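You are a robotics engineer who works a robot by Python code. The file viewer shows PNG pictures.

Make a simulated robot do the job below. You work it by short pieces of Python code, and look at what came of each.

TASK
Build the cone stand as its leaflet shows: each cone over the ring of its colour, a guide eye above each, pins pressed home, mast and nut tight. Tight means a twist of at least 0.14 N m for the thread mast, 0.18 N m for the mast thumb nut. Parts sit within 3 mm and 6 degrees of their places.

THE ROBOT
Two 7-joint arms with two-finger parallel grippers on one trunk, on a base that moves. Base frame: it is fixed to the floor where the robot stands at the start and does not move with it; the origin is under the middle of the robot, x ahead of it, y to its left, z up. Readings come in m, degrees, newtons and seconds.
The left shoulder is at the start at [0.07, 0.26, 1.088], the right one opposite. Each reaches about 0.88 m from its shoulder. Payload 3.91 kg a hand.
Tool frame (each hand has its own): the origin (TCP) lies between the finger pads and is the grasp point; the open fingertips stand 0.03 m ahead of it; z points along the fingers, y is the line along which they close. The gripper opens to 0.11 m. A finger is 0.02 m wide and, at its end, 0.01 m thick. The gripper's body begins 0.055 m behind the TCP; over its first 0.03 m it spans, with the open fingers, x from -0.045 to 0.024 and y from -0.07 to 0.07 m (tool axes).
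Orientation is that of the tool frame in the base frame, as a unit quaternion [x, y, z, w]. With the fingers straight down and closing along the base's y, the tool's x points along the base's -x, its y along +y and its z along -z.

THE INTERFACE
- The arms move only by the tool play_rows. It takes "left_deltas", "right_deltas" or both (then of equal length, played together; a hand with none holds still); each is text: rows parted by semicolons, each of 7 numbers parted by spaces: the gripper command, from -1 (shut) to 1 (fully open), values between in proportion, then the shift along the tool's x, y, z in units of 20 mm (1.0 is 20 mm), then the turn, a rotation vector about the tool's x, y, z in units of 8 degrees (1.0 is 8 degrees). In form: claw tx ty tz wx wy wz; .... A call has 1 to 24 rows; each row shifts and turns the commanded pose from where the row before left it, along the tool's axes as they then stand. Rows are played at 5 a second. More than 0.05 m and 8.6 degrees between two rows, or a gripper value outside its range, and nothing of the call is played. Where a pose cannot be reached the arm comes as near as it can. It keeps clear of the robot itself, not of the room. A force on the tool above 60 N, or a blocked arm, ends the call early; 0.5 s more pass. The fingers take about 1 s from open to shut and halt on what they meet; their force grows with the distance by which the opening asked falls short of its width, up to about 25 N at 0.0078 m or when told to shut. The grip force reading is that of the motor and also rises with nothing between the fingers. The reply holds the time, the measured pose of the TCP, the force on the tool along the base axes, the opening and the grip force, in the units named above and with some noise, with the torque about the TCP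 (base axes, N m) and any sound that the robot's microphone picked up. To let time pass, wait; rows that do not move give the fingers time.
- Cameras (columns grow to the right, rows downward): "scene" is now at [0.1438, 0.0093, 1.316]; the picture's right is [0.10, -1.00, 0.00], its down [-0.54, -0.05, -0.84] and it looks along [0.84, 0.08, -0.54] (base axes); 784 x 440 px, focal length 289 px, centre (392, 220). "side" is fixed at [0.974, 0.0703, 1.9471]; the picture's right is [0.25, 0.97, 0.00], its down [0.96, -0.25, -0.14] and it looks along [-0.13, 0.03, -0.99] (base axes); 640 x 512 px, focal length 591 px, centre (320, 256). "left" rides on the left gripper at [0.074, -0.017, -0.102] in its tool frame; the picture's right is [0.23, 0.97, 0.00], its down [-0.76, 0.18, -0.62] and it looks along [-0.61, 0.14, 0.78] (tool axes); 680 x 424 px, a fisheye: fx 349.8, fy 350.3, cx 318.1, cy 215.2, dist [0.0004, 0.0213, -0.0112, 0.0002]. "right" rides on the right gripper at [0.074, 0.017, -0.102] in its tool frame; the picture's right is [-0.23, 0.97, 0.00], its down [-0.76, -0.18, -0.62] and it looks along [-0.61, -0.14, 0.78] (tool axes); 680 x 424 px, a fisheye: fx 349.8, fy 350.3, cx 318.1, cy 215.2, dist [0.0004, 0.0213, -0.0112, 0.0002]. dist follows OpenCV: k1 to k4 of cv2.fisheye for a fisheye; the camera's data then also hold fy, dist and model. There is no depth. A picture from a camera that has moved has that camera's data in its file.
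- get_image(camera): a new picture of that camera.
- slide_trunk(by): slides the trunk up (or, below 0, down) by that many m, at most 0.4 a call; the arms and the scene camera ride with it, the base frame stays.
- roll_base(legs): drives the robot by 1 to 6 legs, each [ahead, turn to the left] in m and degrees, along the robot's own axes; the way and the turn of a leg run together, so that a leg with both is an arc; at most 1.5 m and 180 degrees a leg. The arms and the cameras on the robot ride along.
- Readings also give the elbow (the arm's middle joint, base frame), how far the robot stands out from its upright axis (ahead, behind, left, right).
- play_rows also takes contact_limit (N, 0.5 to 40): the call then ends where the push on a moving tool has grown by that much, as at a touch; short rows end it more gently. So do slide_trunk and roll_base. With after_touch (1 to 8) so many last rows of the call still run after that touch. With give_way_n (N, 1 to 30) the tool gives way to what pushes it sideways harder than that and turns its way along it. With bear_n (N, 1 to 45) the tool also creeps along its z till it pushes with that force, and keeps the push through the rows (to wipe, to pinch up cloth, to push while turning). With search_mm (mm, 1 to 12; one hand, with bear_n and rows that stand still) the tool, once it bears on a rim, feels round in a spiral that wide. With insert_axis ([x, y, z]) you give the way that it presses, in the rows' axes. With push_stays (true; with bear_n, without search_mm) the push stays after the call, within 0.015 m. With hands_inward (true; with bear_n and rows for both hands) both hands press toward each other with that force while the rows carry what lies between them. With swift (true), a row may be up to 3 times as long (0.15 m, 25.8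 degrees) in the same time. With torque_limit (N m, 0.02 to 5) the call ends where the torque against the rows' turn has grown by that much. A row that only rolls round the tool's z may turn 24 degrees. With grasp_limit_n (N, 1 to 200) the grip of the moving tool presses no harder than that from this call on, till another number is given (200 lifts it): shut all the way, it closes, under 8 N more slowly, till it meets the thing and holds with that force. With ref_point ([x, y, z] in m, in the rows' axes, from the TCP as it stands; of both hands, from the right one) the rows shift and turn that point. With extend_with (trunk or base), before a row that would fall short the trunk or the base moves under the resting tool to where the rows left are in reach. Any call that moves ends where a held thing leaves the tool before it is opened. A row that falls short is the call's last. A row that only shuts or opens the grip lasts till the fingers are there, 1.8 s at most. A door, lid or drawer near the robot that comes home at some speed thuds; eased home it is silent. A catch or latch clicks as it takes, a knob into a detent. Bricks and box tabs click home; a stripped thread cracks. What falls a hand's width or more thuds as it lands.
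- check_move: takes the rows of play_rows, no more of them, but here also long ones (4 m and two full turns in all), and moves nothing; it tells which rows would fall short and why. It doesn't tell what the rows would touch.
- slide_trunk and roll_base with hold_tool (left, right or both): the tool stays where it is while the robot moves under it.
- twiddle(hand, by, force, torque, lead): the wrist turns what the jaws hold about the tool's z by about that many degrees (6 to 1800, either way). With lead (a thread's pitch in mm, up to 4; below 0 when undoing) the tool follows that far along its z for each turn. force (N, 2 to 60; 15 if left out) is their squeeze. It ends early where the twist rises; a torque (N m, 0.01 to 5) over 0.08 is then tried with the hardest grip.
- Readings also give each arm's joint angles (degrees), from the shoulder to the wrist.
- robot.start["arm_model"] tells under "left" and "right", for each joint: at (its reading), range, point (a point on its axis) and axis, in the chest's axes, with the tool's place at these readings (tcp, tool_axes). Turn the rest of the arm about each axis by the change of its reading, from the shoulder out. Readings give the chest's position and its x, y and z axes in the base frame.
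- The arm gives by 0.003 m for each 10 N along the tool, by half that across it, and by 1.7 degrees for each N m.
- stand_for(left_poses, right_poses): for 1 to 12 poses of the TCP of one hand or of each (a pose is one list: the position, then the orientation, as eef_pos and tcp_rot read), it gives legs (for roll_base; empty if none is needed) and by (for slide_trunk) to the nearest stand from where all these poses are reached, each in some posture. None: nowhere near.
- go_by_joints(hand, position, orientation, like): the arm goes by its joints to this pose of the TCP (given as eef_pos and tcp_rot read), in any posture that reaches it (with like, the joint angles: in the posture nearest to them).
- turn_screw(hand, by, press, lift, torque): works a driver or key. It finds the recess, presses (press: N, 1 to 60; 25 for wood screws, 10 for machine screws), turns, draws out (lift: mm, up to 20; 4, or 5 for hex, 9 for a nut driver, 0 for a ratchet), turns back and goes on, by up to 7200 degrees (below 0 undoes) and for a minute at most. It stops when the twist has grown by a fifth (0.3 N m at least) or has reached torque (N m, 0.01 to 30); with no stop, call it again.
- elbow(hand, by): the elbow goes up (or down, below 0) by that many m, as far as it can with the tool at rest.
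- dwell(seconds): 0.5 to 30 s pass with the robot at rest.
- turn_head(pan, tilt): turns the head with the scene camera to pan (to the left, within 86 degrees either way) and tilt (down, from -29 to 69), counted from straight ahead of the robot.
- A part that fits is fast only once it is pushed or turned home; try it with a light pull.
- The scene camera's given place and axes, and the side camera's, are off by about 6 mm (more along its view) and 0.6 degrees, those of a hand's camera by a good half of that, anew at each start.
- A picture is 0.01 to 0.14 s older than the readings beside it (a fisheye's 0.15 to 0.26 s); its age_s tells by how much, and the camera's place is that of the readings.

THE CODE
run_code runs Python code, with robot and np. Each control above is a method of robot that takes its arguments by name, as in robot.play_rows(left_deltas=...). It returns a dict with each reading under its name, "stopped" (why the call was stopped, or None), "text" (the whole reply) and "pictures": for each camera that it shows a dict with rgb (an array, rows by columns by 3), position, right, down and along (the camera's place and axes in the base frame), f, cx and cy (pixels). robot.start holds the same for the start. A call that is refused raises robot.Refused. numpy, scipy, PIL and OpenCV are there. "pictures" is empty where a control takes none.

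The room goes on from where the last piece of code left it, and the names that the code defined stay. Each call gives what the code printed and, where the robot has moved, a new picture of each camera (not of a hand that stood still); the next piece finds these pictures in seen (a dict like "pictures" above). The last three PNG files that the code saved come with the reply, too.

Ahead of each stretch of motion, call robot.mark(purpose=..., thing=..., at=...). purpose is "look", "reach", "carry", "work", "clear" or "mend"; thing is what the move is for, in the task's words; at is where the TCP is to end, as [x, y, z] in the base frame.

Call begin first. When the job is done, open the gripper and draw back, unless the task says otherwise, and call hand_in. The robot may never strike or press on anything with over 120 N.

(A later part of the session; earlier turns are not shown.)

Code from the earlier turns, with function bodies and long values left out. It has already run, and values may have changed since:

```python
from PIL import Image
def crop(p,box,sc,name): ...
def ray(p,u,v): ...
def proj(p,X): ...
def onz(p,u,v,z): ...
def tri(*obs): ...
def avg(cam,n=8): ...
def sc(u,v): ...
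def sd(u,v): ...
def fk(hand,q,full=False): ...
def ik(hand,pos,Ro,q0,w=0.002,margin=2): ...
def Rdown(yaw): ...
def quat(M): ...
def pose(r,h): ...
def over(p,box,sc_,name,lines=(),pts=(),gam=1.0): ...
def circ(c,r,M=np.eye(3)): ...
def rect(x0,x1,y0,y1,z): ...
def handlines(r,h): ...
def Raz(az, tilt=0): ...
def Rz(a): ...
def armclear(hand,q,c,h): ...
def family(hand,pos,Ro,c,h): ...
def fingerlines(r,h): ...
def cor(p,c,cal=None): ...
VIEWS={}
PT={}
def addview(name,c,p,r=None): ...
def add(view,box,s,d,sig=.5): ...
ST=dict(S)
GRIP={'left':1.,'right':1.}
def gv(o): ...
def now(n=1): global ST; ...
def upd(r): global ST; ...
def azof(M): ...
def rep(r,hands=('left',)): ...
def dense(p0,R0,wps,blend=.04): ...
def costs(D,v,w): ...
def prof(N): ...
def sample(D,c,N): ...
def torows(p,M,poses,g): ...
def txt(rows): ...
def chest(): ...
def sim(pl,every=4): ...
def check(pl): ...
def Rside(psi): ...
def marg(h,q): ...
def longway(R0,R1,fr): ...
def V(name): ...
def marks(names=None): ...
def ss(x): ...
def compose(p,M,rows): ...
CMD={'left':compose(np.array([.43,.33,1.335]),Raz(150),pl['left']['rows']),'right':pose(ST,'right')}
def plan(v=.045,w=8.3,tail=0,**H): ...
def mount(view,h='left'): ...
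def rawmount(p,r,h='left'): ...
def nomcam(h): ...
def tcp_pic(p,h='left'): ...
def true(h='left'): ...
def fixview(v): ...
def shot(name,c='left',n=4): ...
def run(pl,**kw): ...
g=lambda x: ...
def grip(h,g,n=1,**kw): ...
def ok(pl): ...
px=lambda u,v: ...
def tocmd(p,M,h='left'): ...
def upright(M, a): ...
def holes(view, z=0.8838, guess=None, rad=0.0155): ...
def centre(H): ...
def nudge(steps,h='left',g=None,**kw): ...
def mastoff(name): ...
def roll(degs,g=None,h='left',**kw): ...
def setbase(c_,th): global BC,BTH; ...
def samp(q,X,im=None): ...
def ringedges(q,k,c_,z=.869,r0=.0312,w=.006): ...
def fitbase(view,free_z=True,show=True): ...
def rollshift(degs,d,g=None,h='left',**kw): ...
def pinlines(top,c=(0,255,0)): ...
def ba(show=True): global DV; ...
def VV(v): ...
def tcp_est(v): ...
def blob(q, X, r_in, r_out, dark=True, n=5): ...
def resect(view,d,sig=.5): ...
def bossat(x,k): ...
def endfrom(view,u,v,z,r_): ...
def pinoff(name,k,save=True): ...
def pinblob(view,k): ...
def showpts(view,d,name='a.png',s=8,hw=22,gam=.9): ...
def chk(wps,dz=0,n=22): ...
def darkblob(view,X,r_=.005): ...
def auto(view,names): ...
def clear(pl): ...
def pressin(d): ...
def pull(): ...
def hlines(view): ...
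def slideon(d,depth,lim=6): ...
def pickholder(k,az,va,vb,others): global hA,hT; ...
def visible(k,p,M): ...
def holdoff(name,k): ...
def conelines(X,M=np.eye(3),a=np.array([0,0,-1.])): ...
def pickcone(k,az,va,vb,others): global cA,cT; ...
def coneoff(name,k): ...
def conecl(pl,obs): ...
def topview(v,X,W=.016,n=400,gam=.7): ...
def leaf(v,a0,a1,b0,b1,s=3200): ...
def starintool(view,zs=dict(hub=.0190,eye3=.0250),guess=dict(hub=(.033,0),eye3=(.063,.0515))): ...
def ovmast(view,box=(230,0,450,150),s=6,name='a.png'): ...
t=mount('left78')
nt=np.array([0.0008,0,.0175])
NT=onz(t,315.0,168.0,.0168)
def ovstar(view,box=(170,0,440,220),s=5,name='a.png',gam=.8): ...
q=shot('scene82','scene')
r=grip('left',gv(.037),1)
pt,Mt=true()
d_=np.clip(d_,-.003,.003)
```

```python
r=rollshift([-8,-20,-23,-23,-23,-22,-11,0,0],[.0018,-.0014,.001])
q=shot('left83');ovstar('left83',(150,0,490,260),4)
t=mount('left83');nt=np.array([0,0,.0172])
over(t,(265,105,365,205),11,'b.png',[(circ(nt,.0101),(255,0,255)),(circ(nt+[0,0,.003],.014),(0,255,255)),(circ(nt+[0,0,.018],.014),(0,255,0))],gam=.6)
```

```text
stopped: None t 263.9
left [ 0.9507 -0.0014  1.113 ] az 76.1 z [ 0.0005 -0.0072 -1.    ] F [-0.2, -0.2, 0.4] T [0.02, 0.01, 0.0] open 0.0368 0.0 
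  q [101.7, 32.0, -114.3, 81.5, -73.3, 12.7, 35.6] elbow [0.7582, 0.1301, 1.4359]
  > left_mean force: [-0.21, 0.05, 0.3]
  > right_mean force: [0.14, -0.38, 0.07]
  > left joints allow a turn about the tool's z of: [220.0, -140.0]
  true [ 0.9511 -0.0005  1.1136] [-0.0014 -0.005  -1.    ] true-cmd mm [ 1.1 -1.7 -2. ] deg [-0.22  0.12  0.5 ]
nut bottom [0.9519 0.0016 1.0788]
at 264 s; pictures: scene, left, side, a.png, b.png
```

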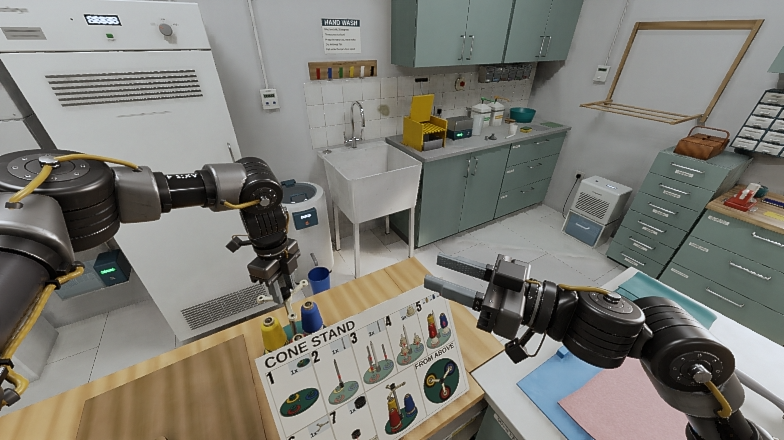

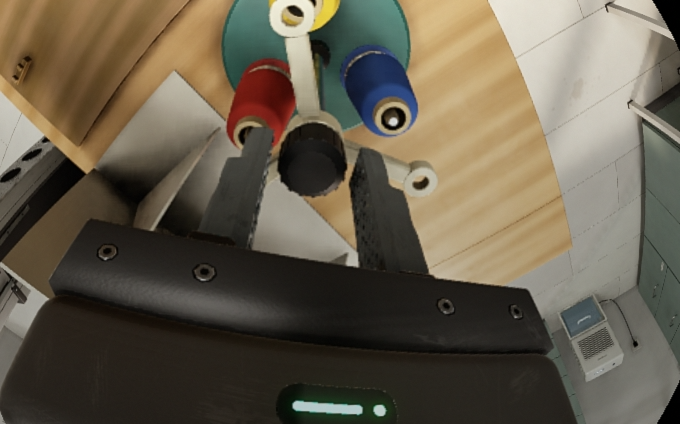

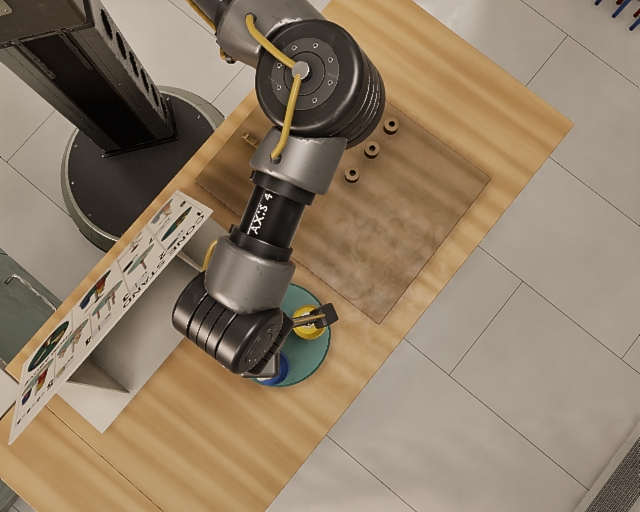

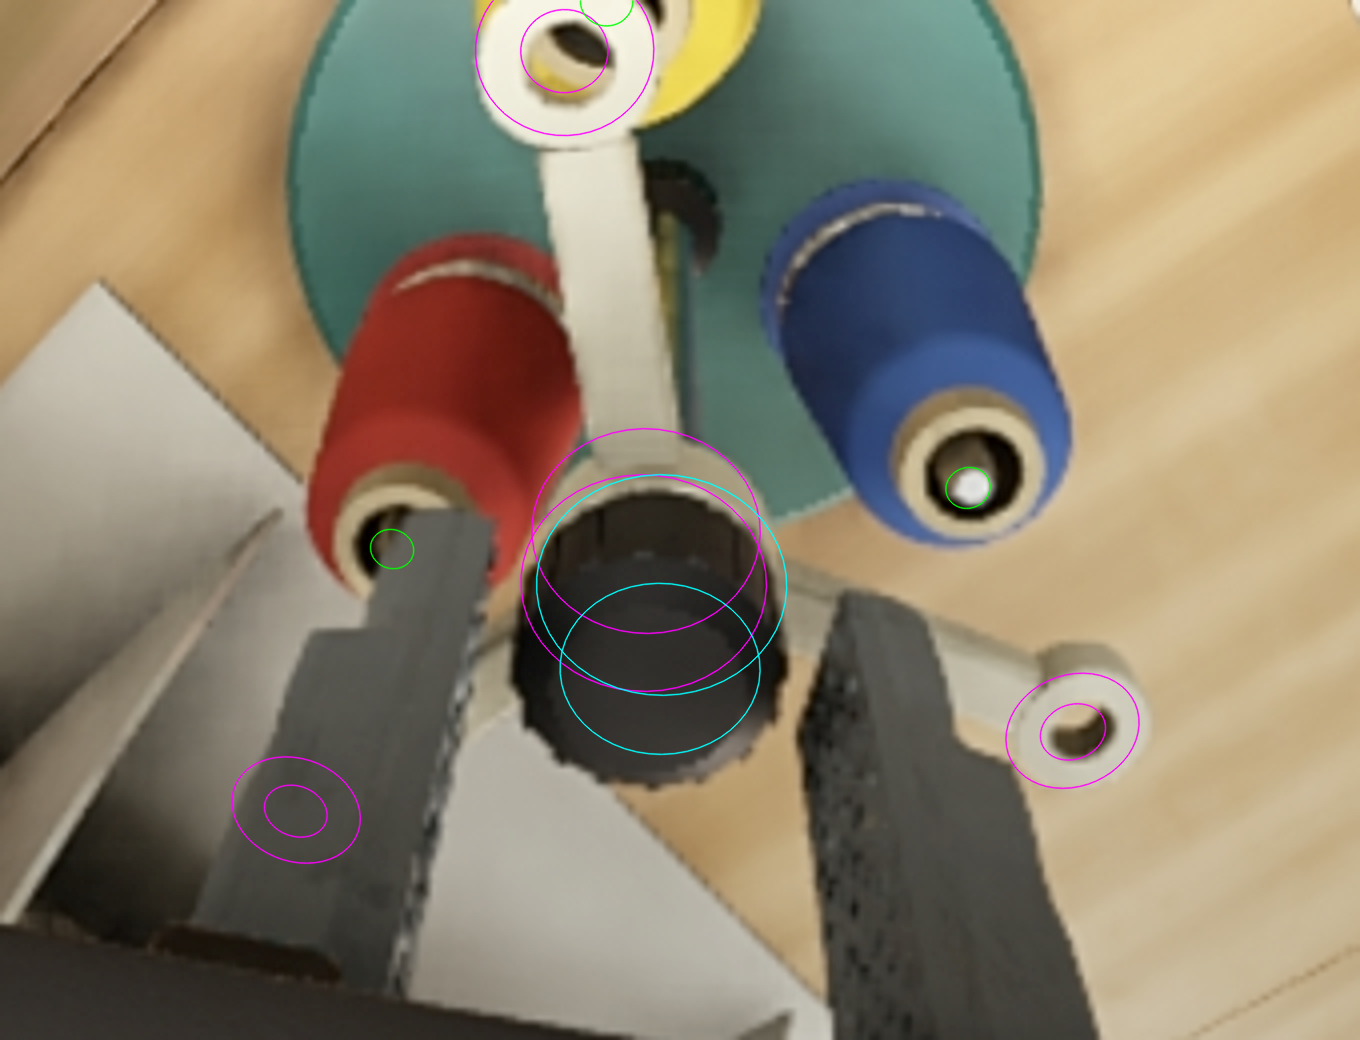

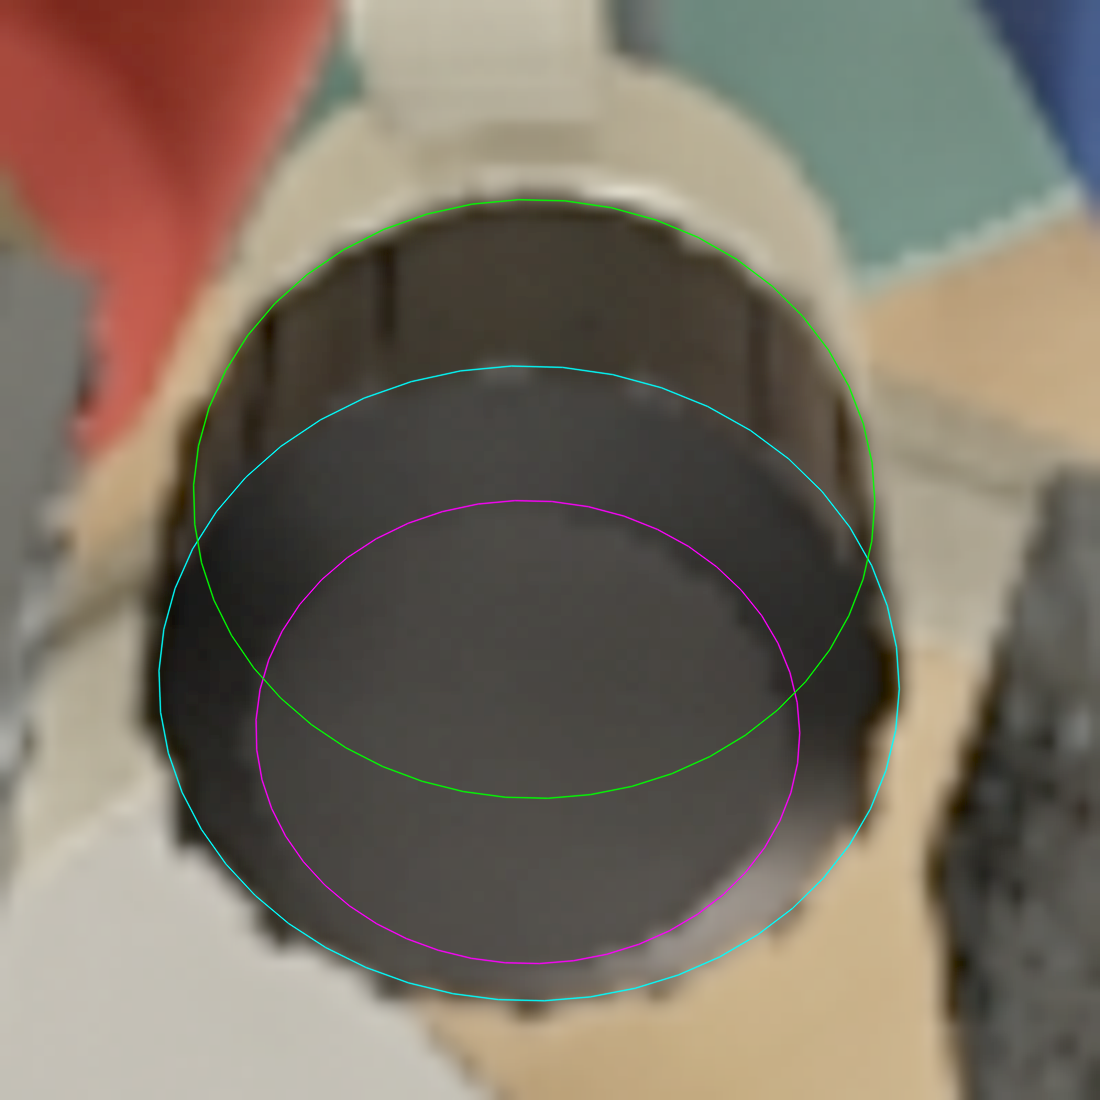

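```python
r=robot.twiddle(hand='left',by=1440,force=15,torque=.07,lead=1.0);rep(r)
CMD['left']=pose(ST,'left');GRIP['left']=gv(ST['left_opening'])
q=shot('left84');ovstar('left84',(150,0,490,260),4)
t=mount('left84')
over(t,(265,105,365,205),11,'b.png',[(circ(nt,.0101),(255,0,255)),(circ(nt+[0,0,.003],.014),(0,255,255)),(circ(nt+[0,0,.018],.014),(0,255,0))],gam=.6)
q=shot('scene84','scene');over(q,(245,260,325,330),14,'c.png',gam=.8)
```

```text
stopped: the twist at the wrist rose to the torque asked for t 302.6
left [ 0.9507 -0.0002  1.1108] az -32.0 z [-0.0006 -0.0019 -1.    ] F [0.0, 0.6, 0.1] T [0.01, -0.01, 0.0] open 0.0432 0.1 
  q [98.0, 32.9, -107.1, 79.9, -78.5, 9.0, -74.9] elbow [0.7588, 0.131, 1.4168]
  > left_mean force: [0.31, 0.28, 0.23]
  > right_mean force: [0.14, 0.1, 0.15]
  > fingers rolled: 883.0
  > strokes: 7
nut bottom [ 0.9516 -0.0018  1.0771]
at 303 s; pictures: scene, left, side, a.png, b.png, c.png
```

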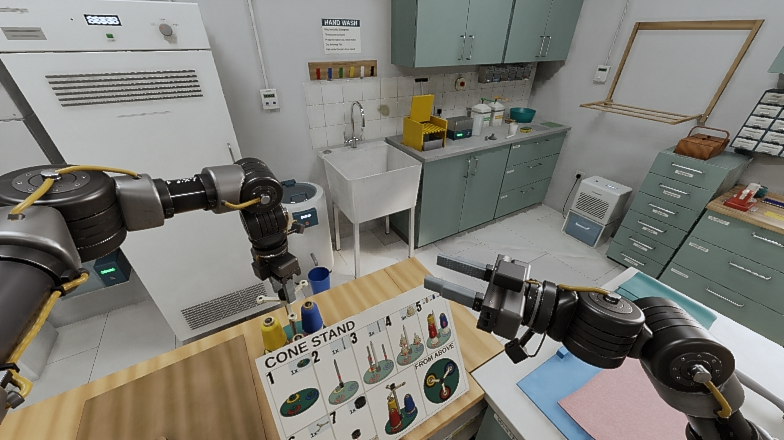

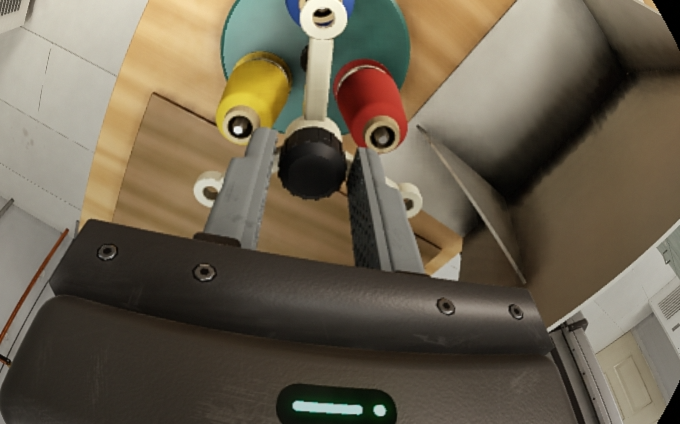

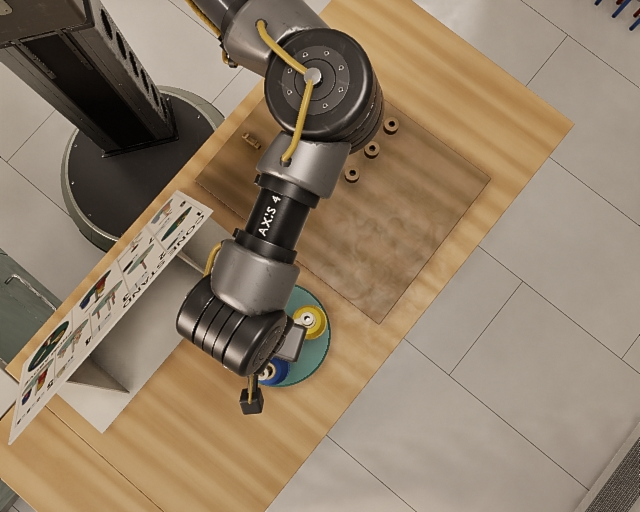

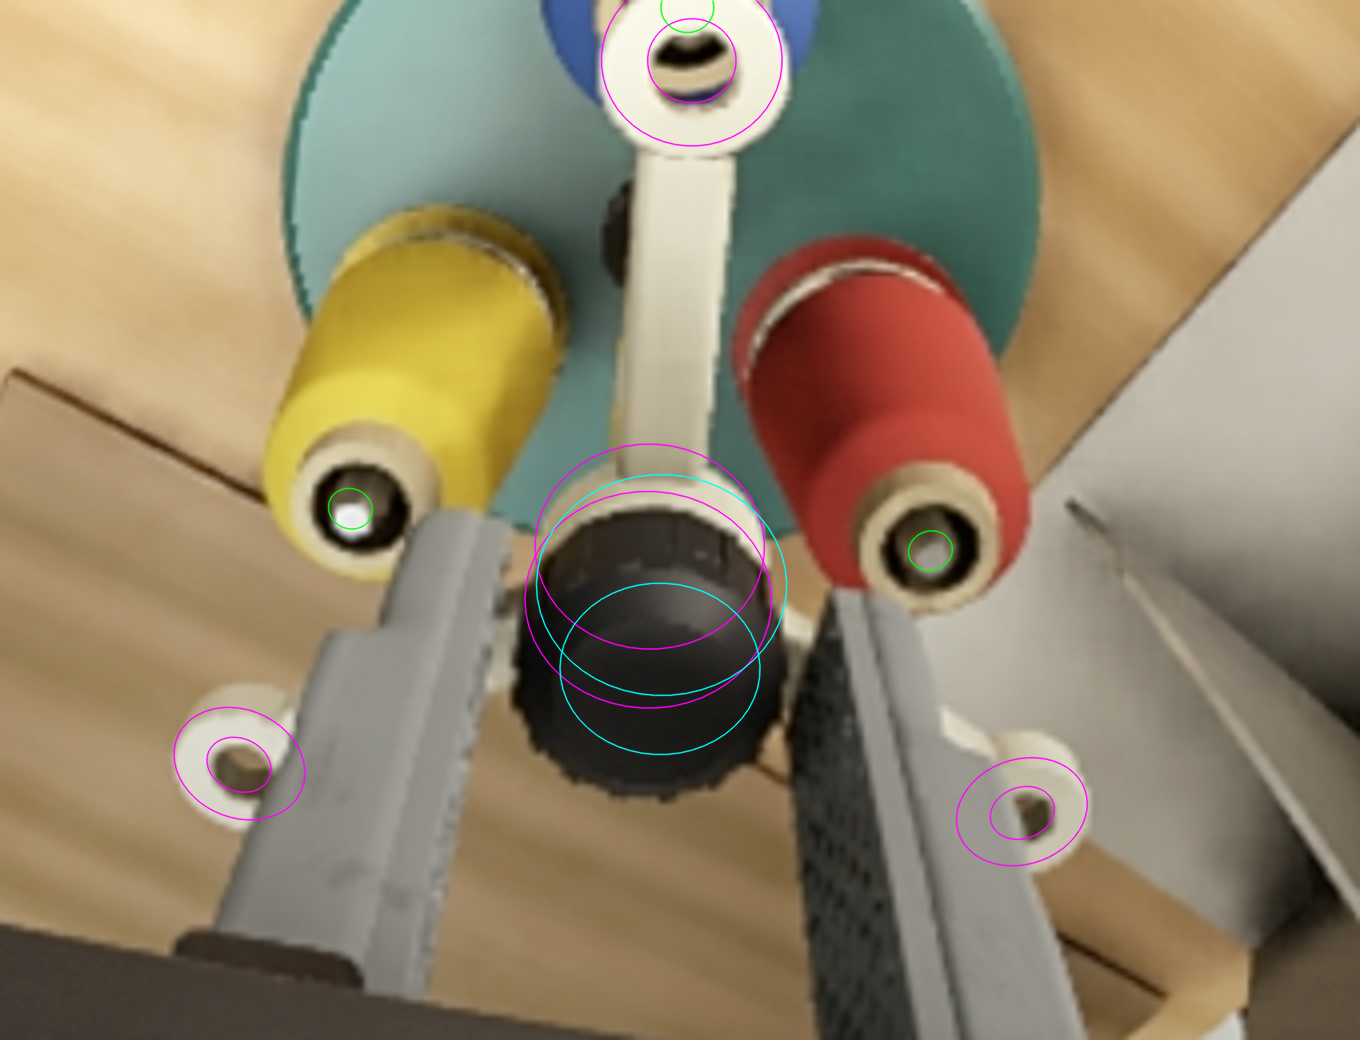

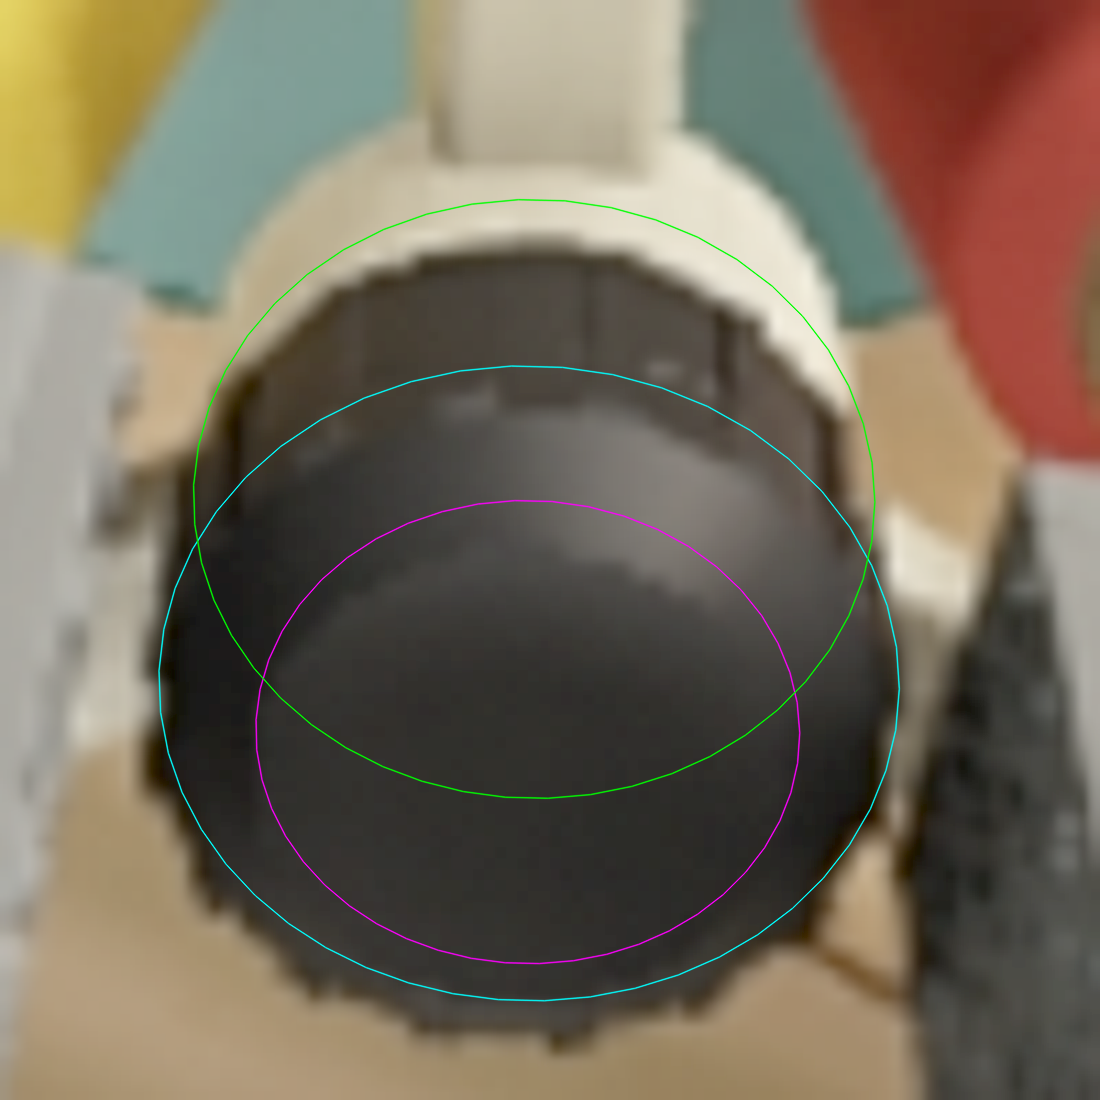

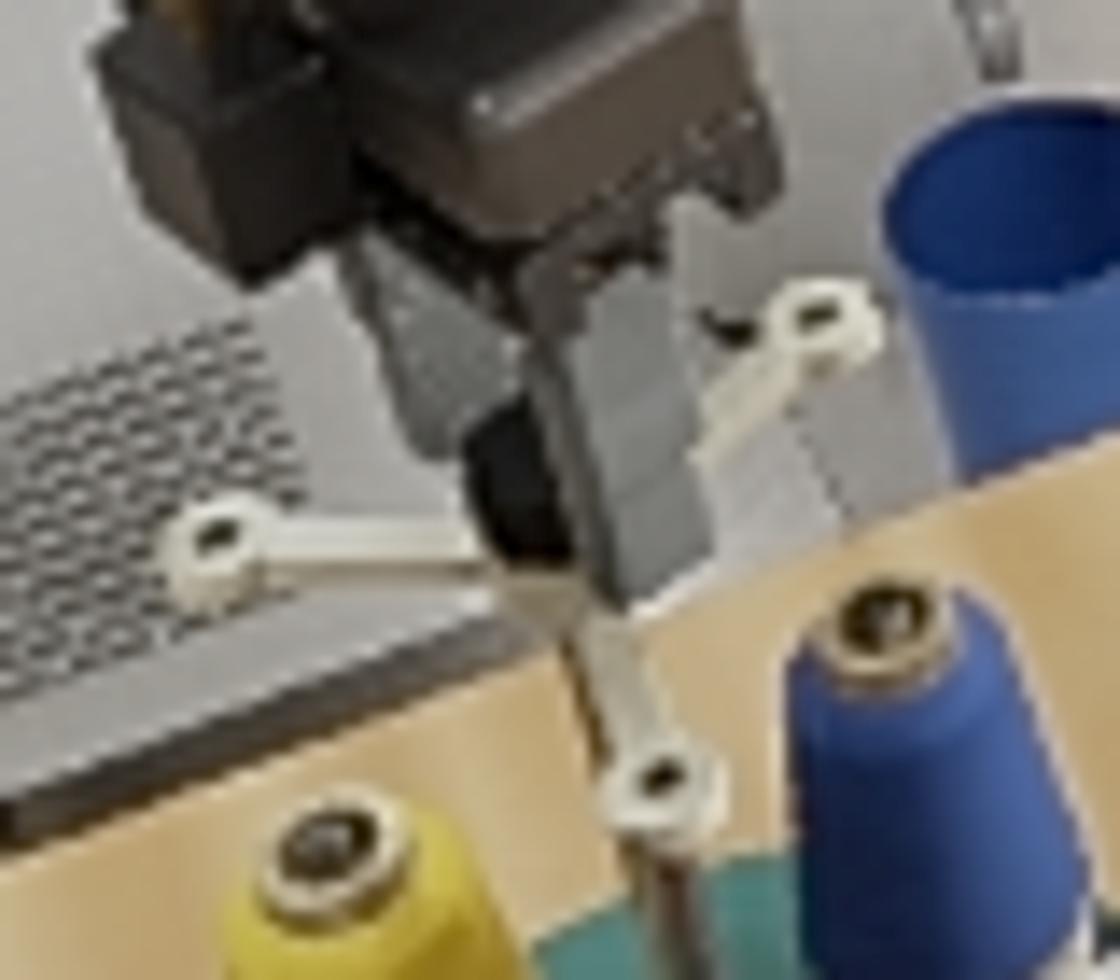

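```python
r=robot.twiddle(hand='left',by=120,force=25,torque=.21,lead=1.0);rep(r)
CMD['left']=pose(ST,'left');GRIP['left']=gv(ST['left_opening'])
q=shot('left85');ovstar('left85',(150,0,490,260),4)
t=mount('left85')
over(t,(265,105,365,205),11,'b.png',[(circ(nt,.0101),(255,0,255)),(circ(nt+[0,0,.003],.014),(0,255,255)),(circ(nt+[0,0,.018],.014),(0,255,0))],gam=.6)
q=shot('scene85','scene');over(q,(245,260,325,330),14,'c.png',gam=.8)
```

```text
stopped: the twist at the wrist rose to the torque asked for t 309.4
left [ 0.9503 -0.0003  1.1101] az -50.8 z [-0.0009  0.0027 -1.    ] F [0.0, -0.6, 0.0] T [0.02, 0.0, -0.01] open 0.0416 0.1 
  q [98.9, 32.5, -109.2, 80.3, -77.2, 9.7, -92.9] elbow [0.7608, 0.1298, 1.4211]
  > left_mean force: [0.31, -0.21, 0.5]
  > right_mean force: [0.33, 0.25, 0.09]
  > fingers rolled: 5.0
  > strokes: 2
nut bottom [ 0.9524 -0.0021  1.0766]
at 309 s; pictures: scene, left, side, a.png, b.png, c.png
```

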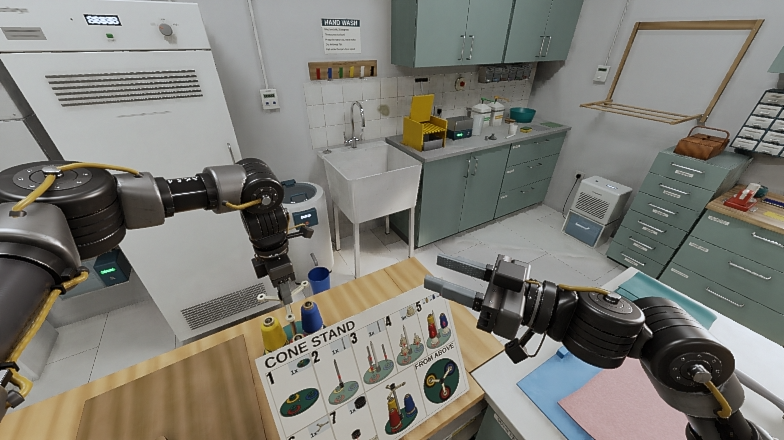

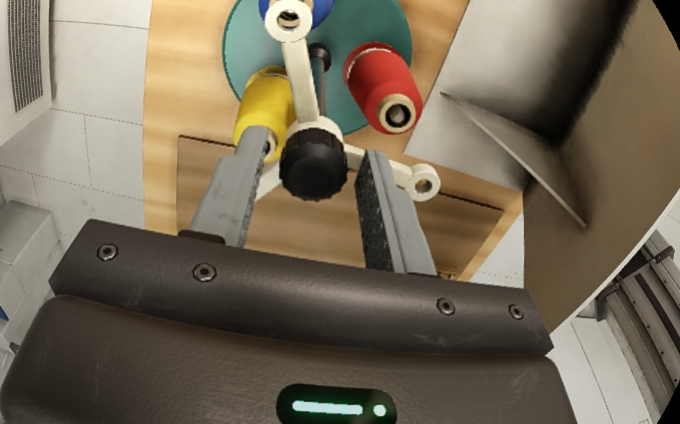

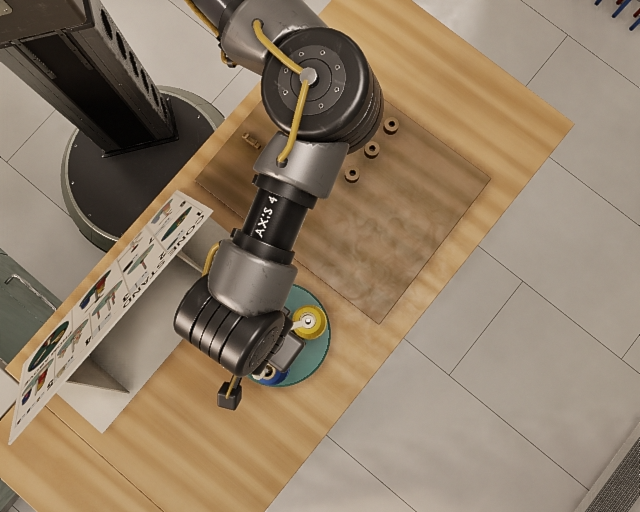

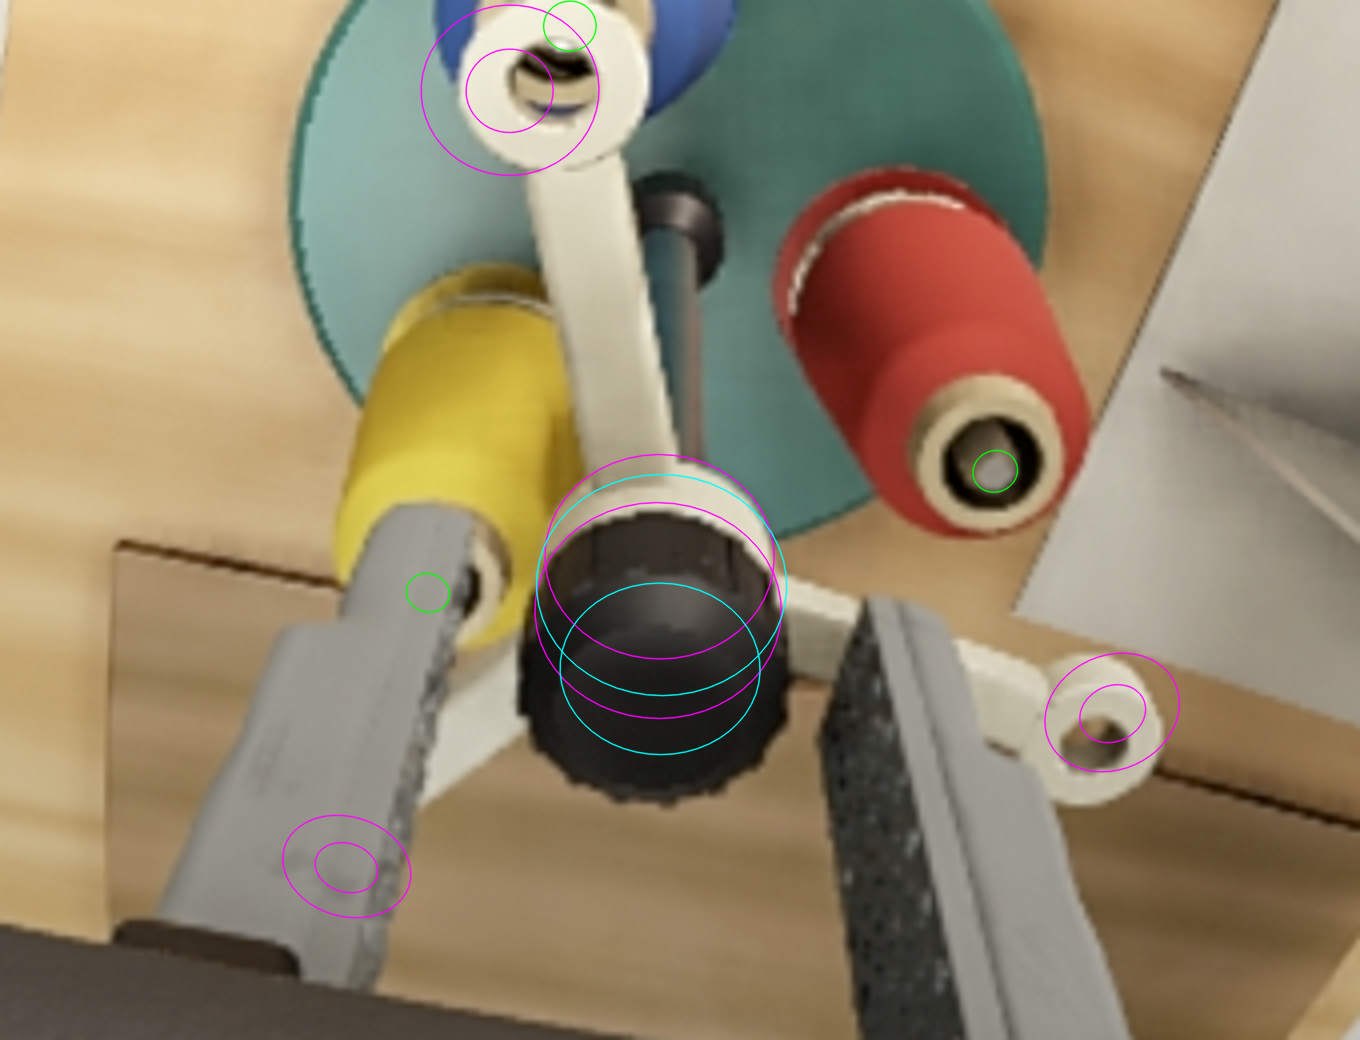

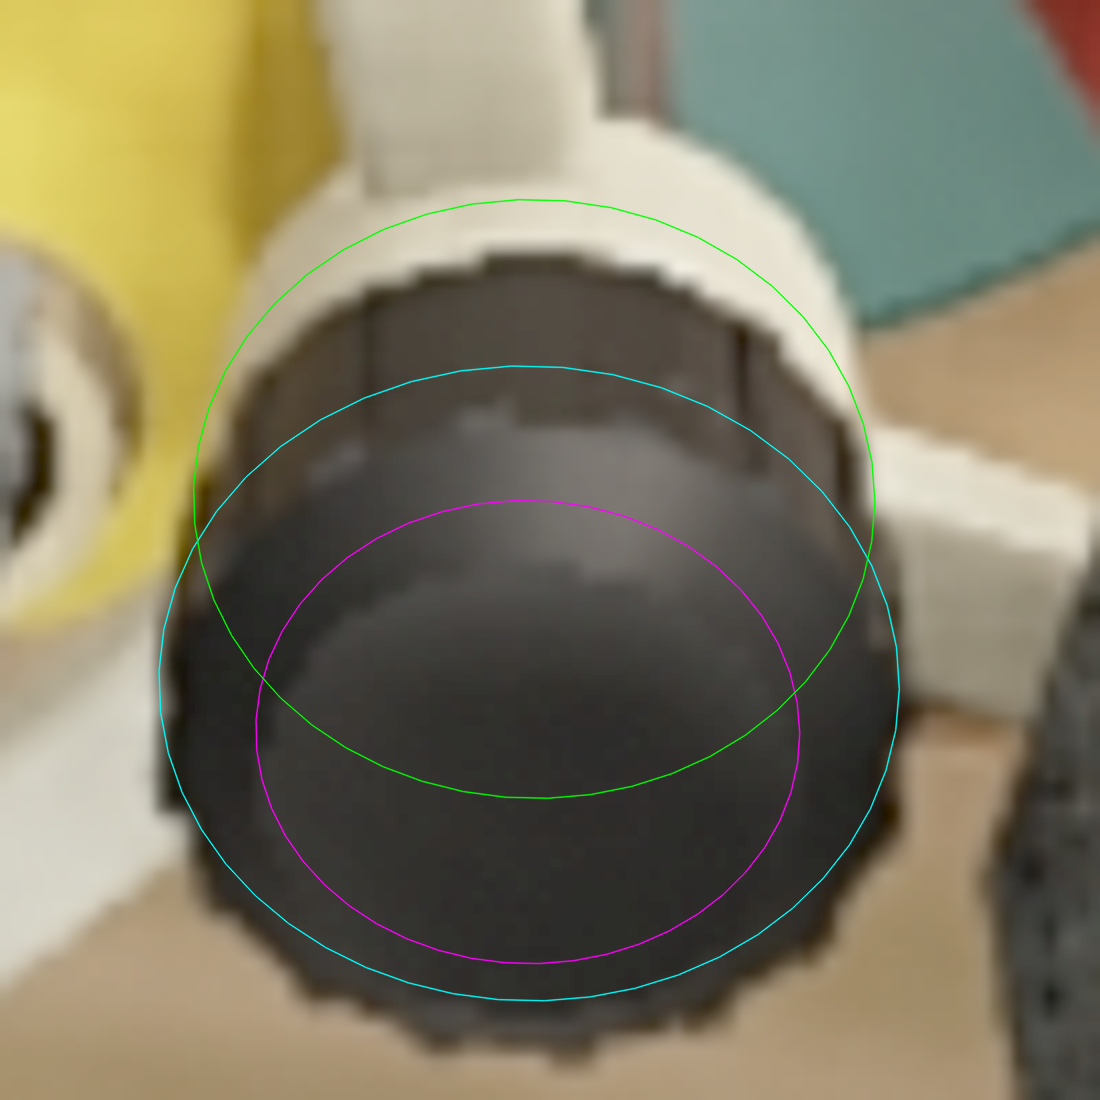

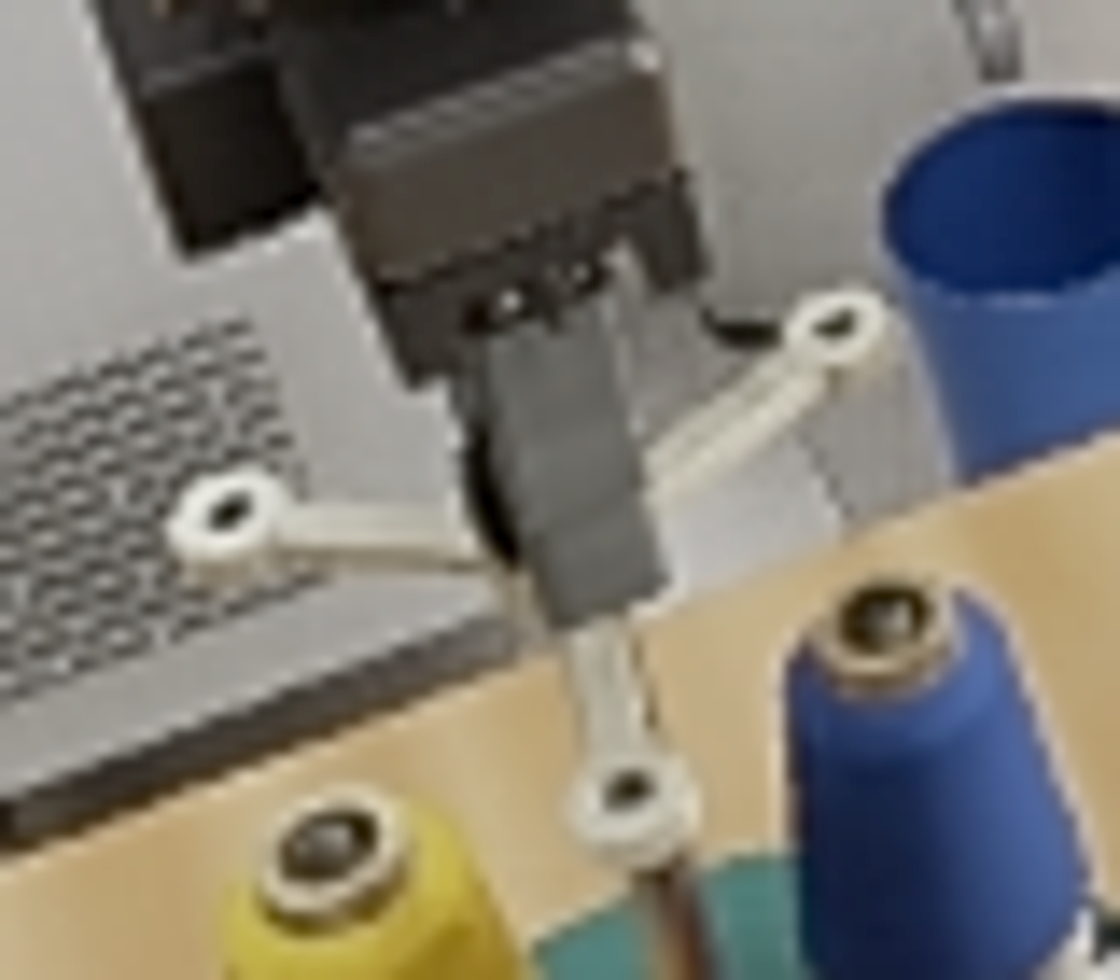

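```python
q=V('left85')
eB=onz(q,150+556/4,82/4,1.070);eR=onz(q,150+1094/4,745/4,1.070);print(eB,eR)
print('line B-R az',np.degrees(np.arctan2(*(eB-eR)[1::-1])),'pins',np.degrees(np.arctan2(*(PT['bB']-PT['bR'])[1::-1])))
ims=[]
names=['left71','left73','left74','left79','left80','left81','left82','left85']
for v in names: ims.append(topview(v,np.array([BC[0],BC[1],.893]),.02,n=320,gam=.55))
Image.fromarray(np.vstack([np.hstack(ims[:4]),np.hstack(ims[4:])])).save('a.png')
print(r['text'])
```

```text
[ 1.0025 -0.0278  1.07  ] [ 0.8987 -0.0309  1.07  ]
line B-R az 1.7121048623400457 pins 6.000000000000008
time_s: 309.4
left_eef_pos: [0.9503, -0.0003, 1.1101]
left_tcp_rot: [0.903, -0.429, -0.001, -0.001]
left_wrist_force: [0.0, -0.6, 0.0]
left_mean force: [0.31, -0.21, 0.5]
left_torque: [0.02, 0.0, -0.01]
left_opening: 0.0416
left_grip_force: 0.1
left_joint angles: [98.9, 32.5, -109.2, 80.3, -77.2, 9.7, -92.9]
left_elbow: [0.7608, 0.1298, 1.4211]
right_eef_pos: [0.8186, -0.357, 1.3083]
right_tcp_rot: [-0.397, 0.586, 0.395, 0.586]
right_wrist_force: [0.3, -0.2, -0.2]
right_mean force: [0.33, 0.25, 0.09]
right_torque: [0.02, 0.05, 0.05]
right_opening: 0.0453
right_grip_force: 0.2
right_joint angles: [37.7, 30.1, -24.1, 134.2, -48.0, -14.6, 77.0]
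right_elbow: [0.6518, -0.7468, 1.1363]
trunk travel left (down, up): [-0.891, 0.049]
robot x, y, heading: [0.3538, -0.3078, -0.2]
stands out: [0.68, 0.284, 0.519, 0.516]
chest position: [0.3557, -0.3056, 1.3822]
chest axes: [[1.0, -0.0026, -0.0002], [0.0026, 1.0, 0.0], [0.0002, 0.0, 1.0]]
head pan, tilt: [5.7, 32.9]
fingers rolled: 5.0
strokes: 2
stopped: the twist at the wrist rose to the torque asked for
at 309 s; pictures: a.png
```

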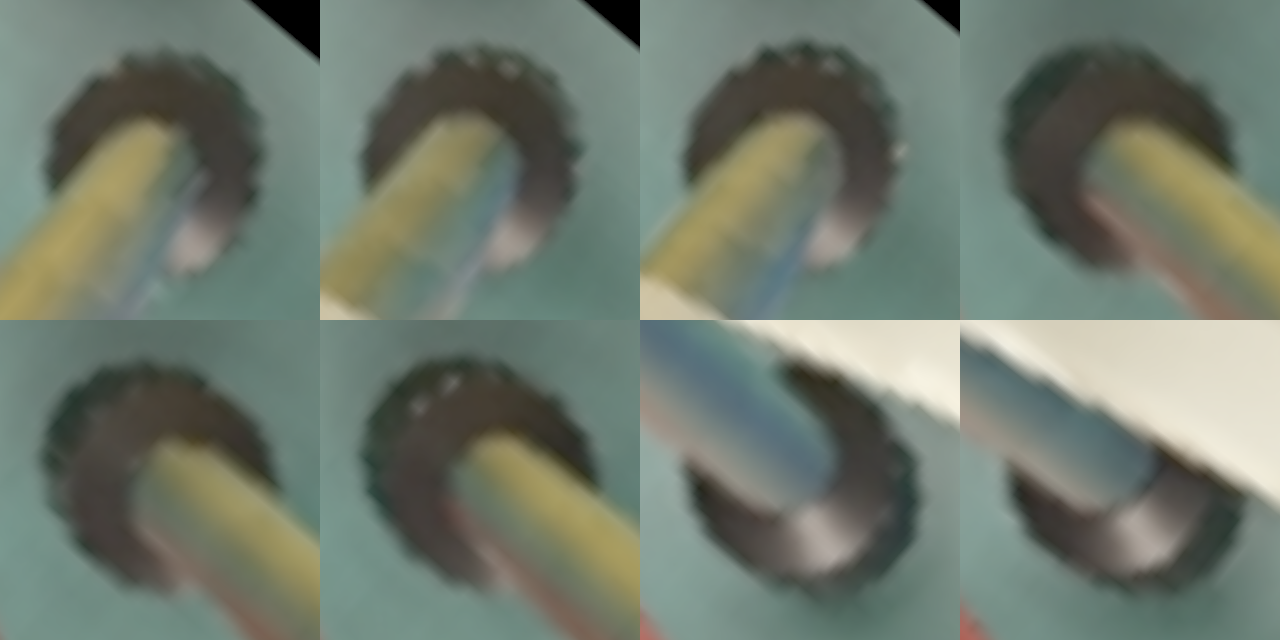

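```python
g=robot.get_image(camera='left');print([k for k in g.keys()])
F0=np.array([BC[0],BC[1],.89]);cand=[]
for v in VIEWS:
    if v.startswith('left') and v[4:].isdigit():
        q=V(v);u=proj(q,F0);dist=np.linalg.norm(q['position']-F0)
        if 15<u[0]<665 and 15<u[1]<230: cand.append((v,round(dist,3),u.round()))
print(cand)
q=shot('left86',n=24)
```

```text
['stopped', 'text', 'taken', 'pictures']
[('left8', np.float64(0.789), array([460., 222.])), ('left10', np.float64(0.314), array([311.,  68.])), ('left11', np.float64(0.293), array([318.,  70.])), ('left12', np.float64(0.294), array([315.,  72.])), ('left13', np.float64(0.285), array([317.,  75.])), ('left14', np.float64(0.286), array([316.,  73.])), ('left15', np.float64(0.286), array([316.,  74.])), ('left16', np.float64(0.282), array([315.,  73.])), ('left17', np.float64(0.278), array([316.,  76.])), ('left18', np.float64(0.405), array([652.,  81.])), ('left20', np.float64(0.253), array([262., 156.])), ('left21', np.float64(0.242), array([260., 156.])), ('left22', np.float64(0.224), array([252., 176.])), ('left23', np.float64(0.224), array([252., 176.])), ('left27', np.float64(0.22), array([384.,  30.])), ('left28', np.float64(0.193), array([388.,  35.])), ('left32', np.float64(0.248), array([255., 153.])), ('left33', np.float64(0.224), array([251., 177.])), ('left36', np.float64(0.296), array([270., 122.])), ('left37', np.float64(0.2), array([246., 206.])), ('left38', np.float64(0.2), array([246., 206.])), ('left41', np.float64(0.275), array([370.,  23.])), ('left42', np.float64(0.19), array([387.,  39.])), ('left43', np.float64(0.165), array([398.,  50.])), ('left46', np.float64(0.299), array([269., 123.])), ('left47', np.float64(0.2), array([243., 202.])), ('left50', np.float64(0.326), array([273., 112.])),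 ('left51', np.float64(0.229), array([255., 169.])), ('left52', np.float64(0.229), array([255., 169.])), ('left53', np.float64(0.377), array([573., 217.])), ('left55', np.float64(0.323), array([270., 112.])), ('left56', np.float64(0.23), array([253., 176.])), ('left57', np.float64(0.228), array([255., 179.])), ('left58', np.float64(0.355), array([599., 168.])), ('left59', np.float64(0.325), array([638., 204.])), ('left61', np.float64(0.234), array([378.,  27.])), ('left62', np.float64(0.197), array([387.,  38.])), ('left63', np.float64(0.196), array([386.,  38.])), ('left64', np.float64(0.196), array([386.,  38.])), ('left65', np.float64(0.197), array([388.,  31.])), ('left66', np.float64(0.197), array([388.,  32.])), ('left71', np.float64(0.344), array([324.,  23.])), ('left72', np.float64(0.327), array([324.,  27.])), ('left73', np.float64(0.319), array([325.,  26.])), ('left74', np.float64(0.313), array([325.,  28.])), ('left75', np.float64(0.313), array([325.,  28.])), ('left79', np.float64(0.356), array([318.,  50.])), ('left80', np.float64(0.34), array([318.,  54.])), ('left81', np.float64(0.337), array([317.,  55.])), ('left82', np.float64(0.337), array([317.,  55.])), ('left83', np.float64(0.336), array([315.,  56.])), ('left84', np.float64(0.335), array([315.,  58.])), ('left85', np.float64(0.335), array([317.,  59.]))]
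at 309 s; pictures: none, as the robot has not moved
```

```python
names=['left28','left37','left42','left43','left47','left62','left82','left86']
ims=[topview(v,np.array([BC[0],BC[1],.886]),.021,n=340,gam=.55) for v in names]
Image.fromarray(np.vstack([np.hstack(ims[:4]),np.hstack(ims[4:])])).save('a.png')
ims=[]
for v in ('left82','left86'):
    u=proj(V(v),F0).round().astype(int);ims.append(over(V(v),(u[0]-22,u[1]-22,u[0]+22,u[1]+22),15,None,gam=.6))
Image.fromarray(np.hstack(ims)).save('b.png')
```

```text
at 309 s; pictures: a.png, b.png
```

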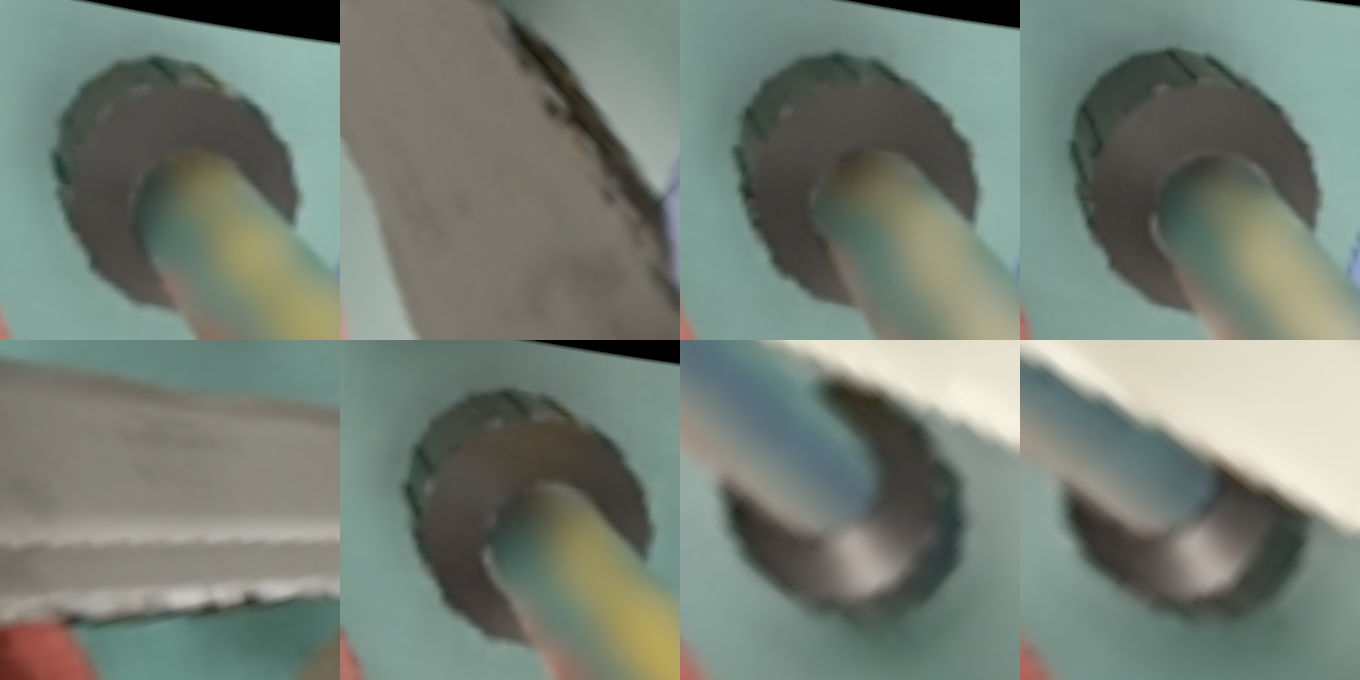

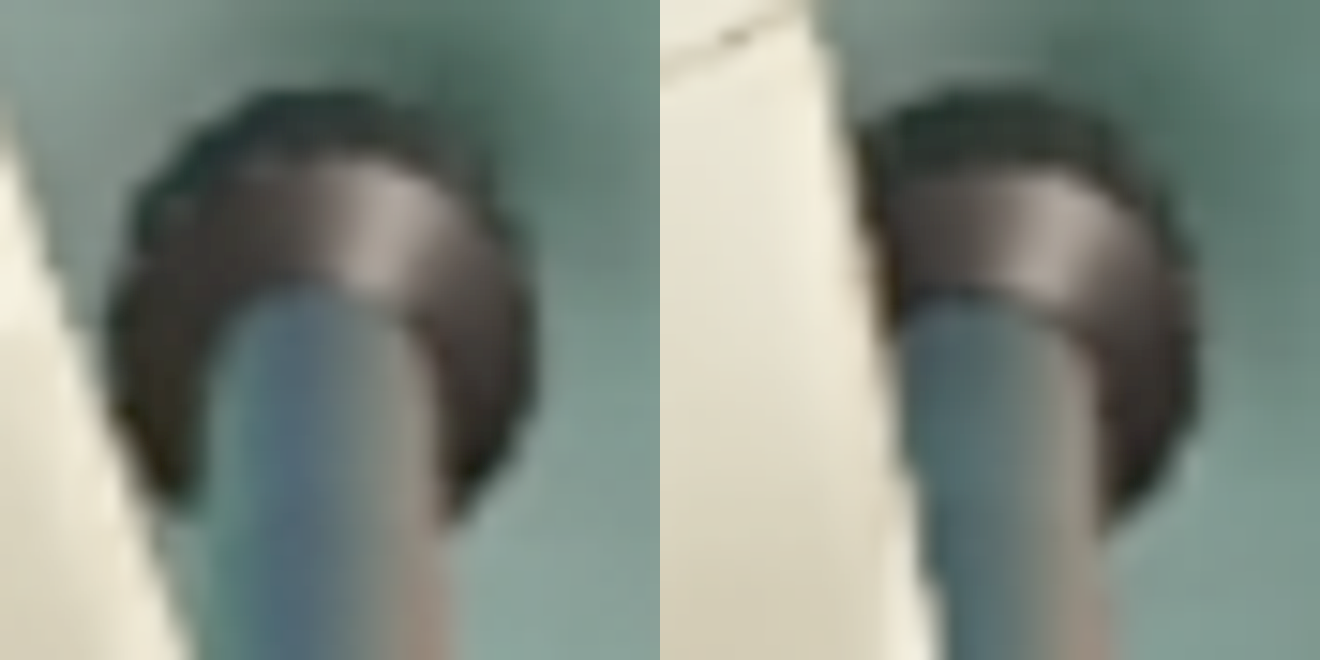

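```python
robot.mark(purpose='mend',thing='guide star',at=[.9503,-.0003,1.092])
gw=gv(.103)
rows=[[gw,0,0,0,0,0,a/8] for a in (-3,-5,-6,-5,-3)]+[[gw,0,0,dz/.02,0,0,a/8] for dz,a in ((.004,-2),(.006,-1.5),(.005,-1),(.003,-1),(0,0),(0,0))]
r=run({'left':dict(rows=[np.array(x) for x in rows])},contact_limit=3)
q=shot('left87');ovstar('left87',(100,0,540,300),3)
q=shot('scene87','scene');over(q,(245,260,325,330),14,'c.png',gam=.8)
q=shot('side87','side');over(q,(230,280,340,390),9,'b.png')
```

```text
stopped: None t 311.8
left [ 0.9504 -0.0003  1.0927] az -23.0 z [-0.0035  0.0028 -1.    ] F [-0.3, -0.4, -0.3] T [-0.01, 0.01, -0.01] open 0.1026 0.0 
  q [100.6, 31.2, -117.1, 81.0, -70.2, 12.3, -63.1] elbow [0.7634, 0.1239, 1.4274]
  > left_mean force: [0.36, -0.27, 0.32]
  > right_mean force: [-0.39, 0.21, 0.12]
  > left joints allow a turn about the tool's z of: [120.0, -240.0]
  true [0.9512 0.0006 1.0917] [-0.0039  0.0023 -1.    ] true-cmd mm [ 0.9  0.9 -0.4] deg [-0.02  0.17  0.35]
nut bottom [ 0.9532 -0.0005  1.0569]
at 312 s; pictures: scene, left, side, a.png, c.png, b.png
```

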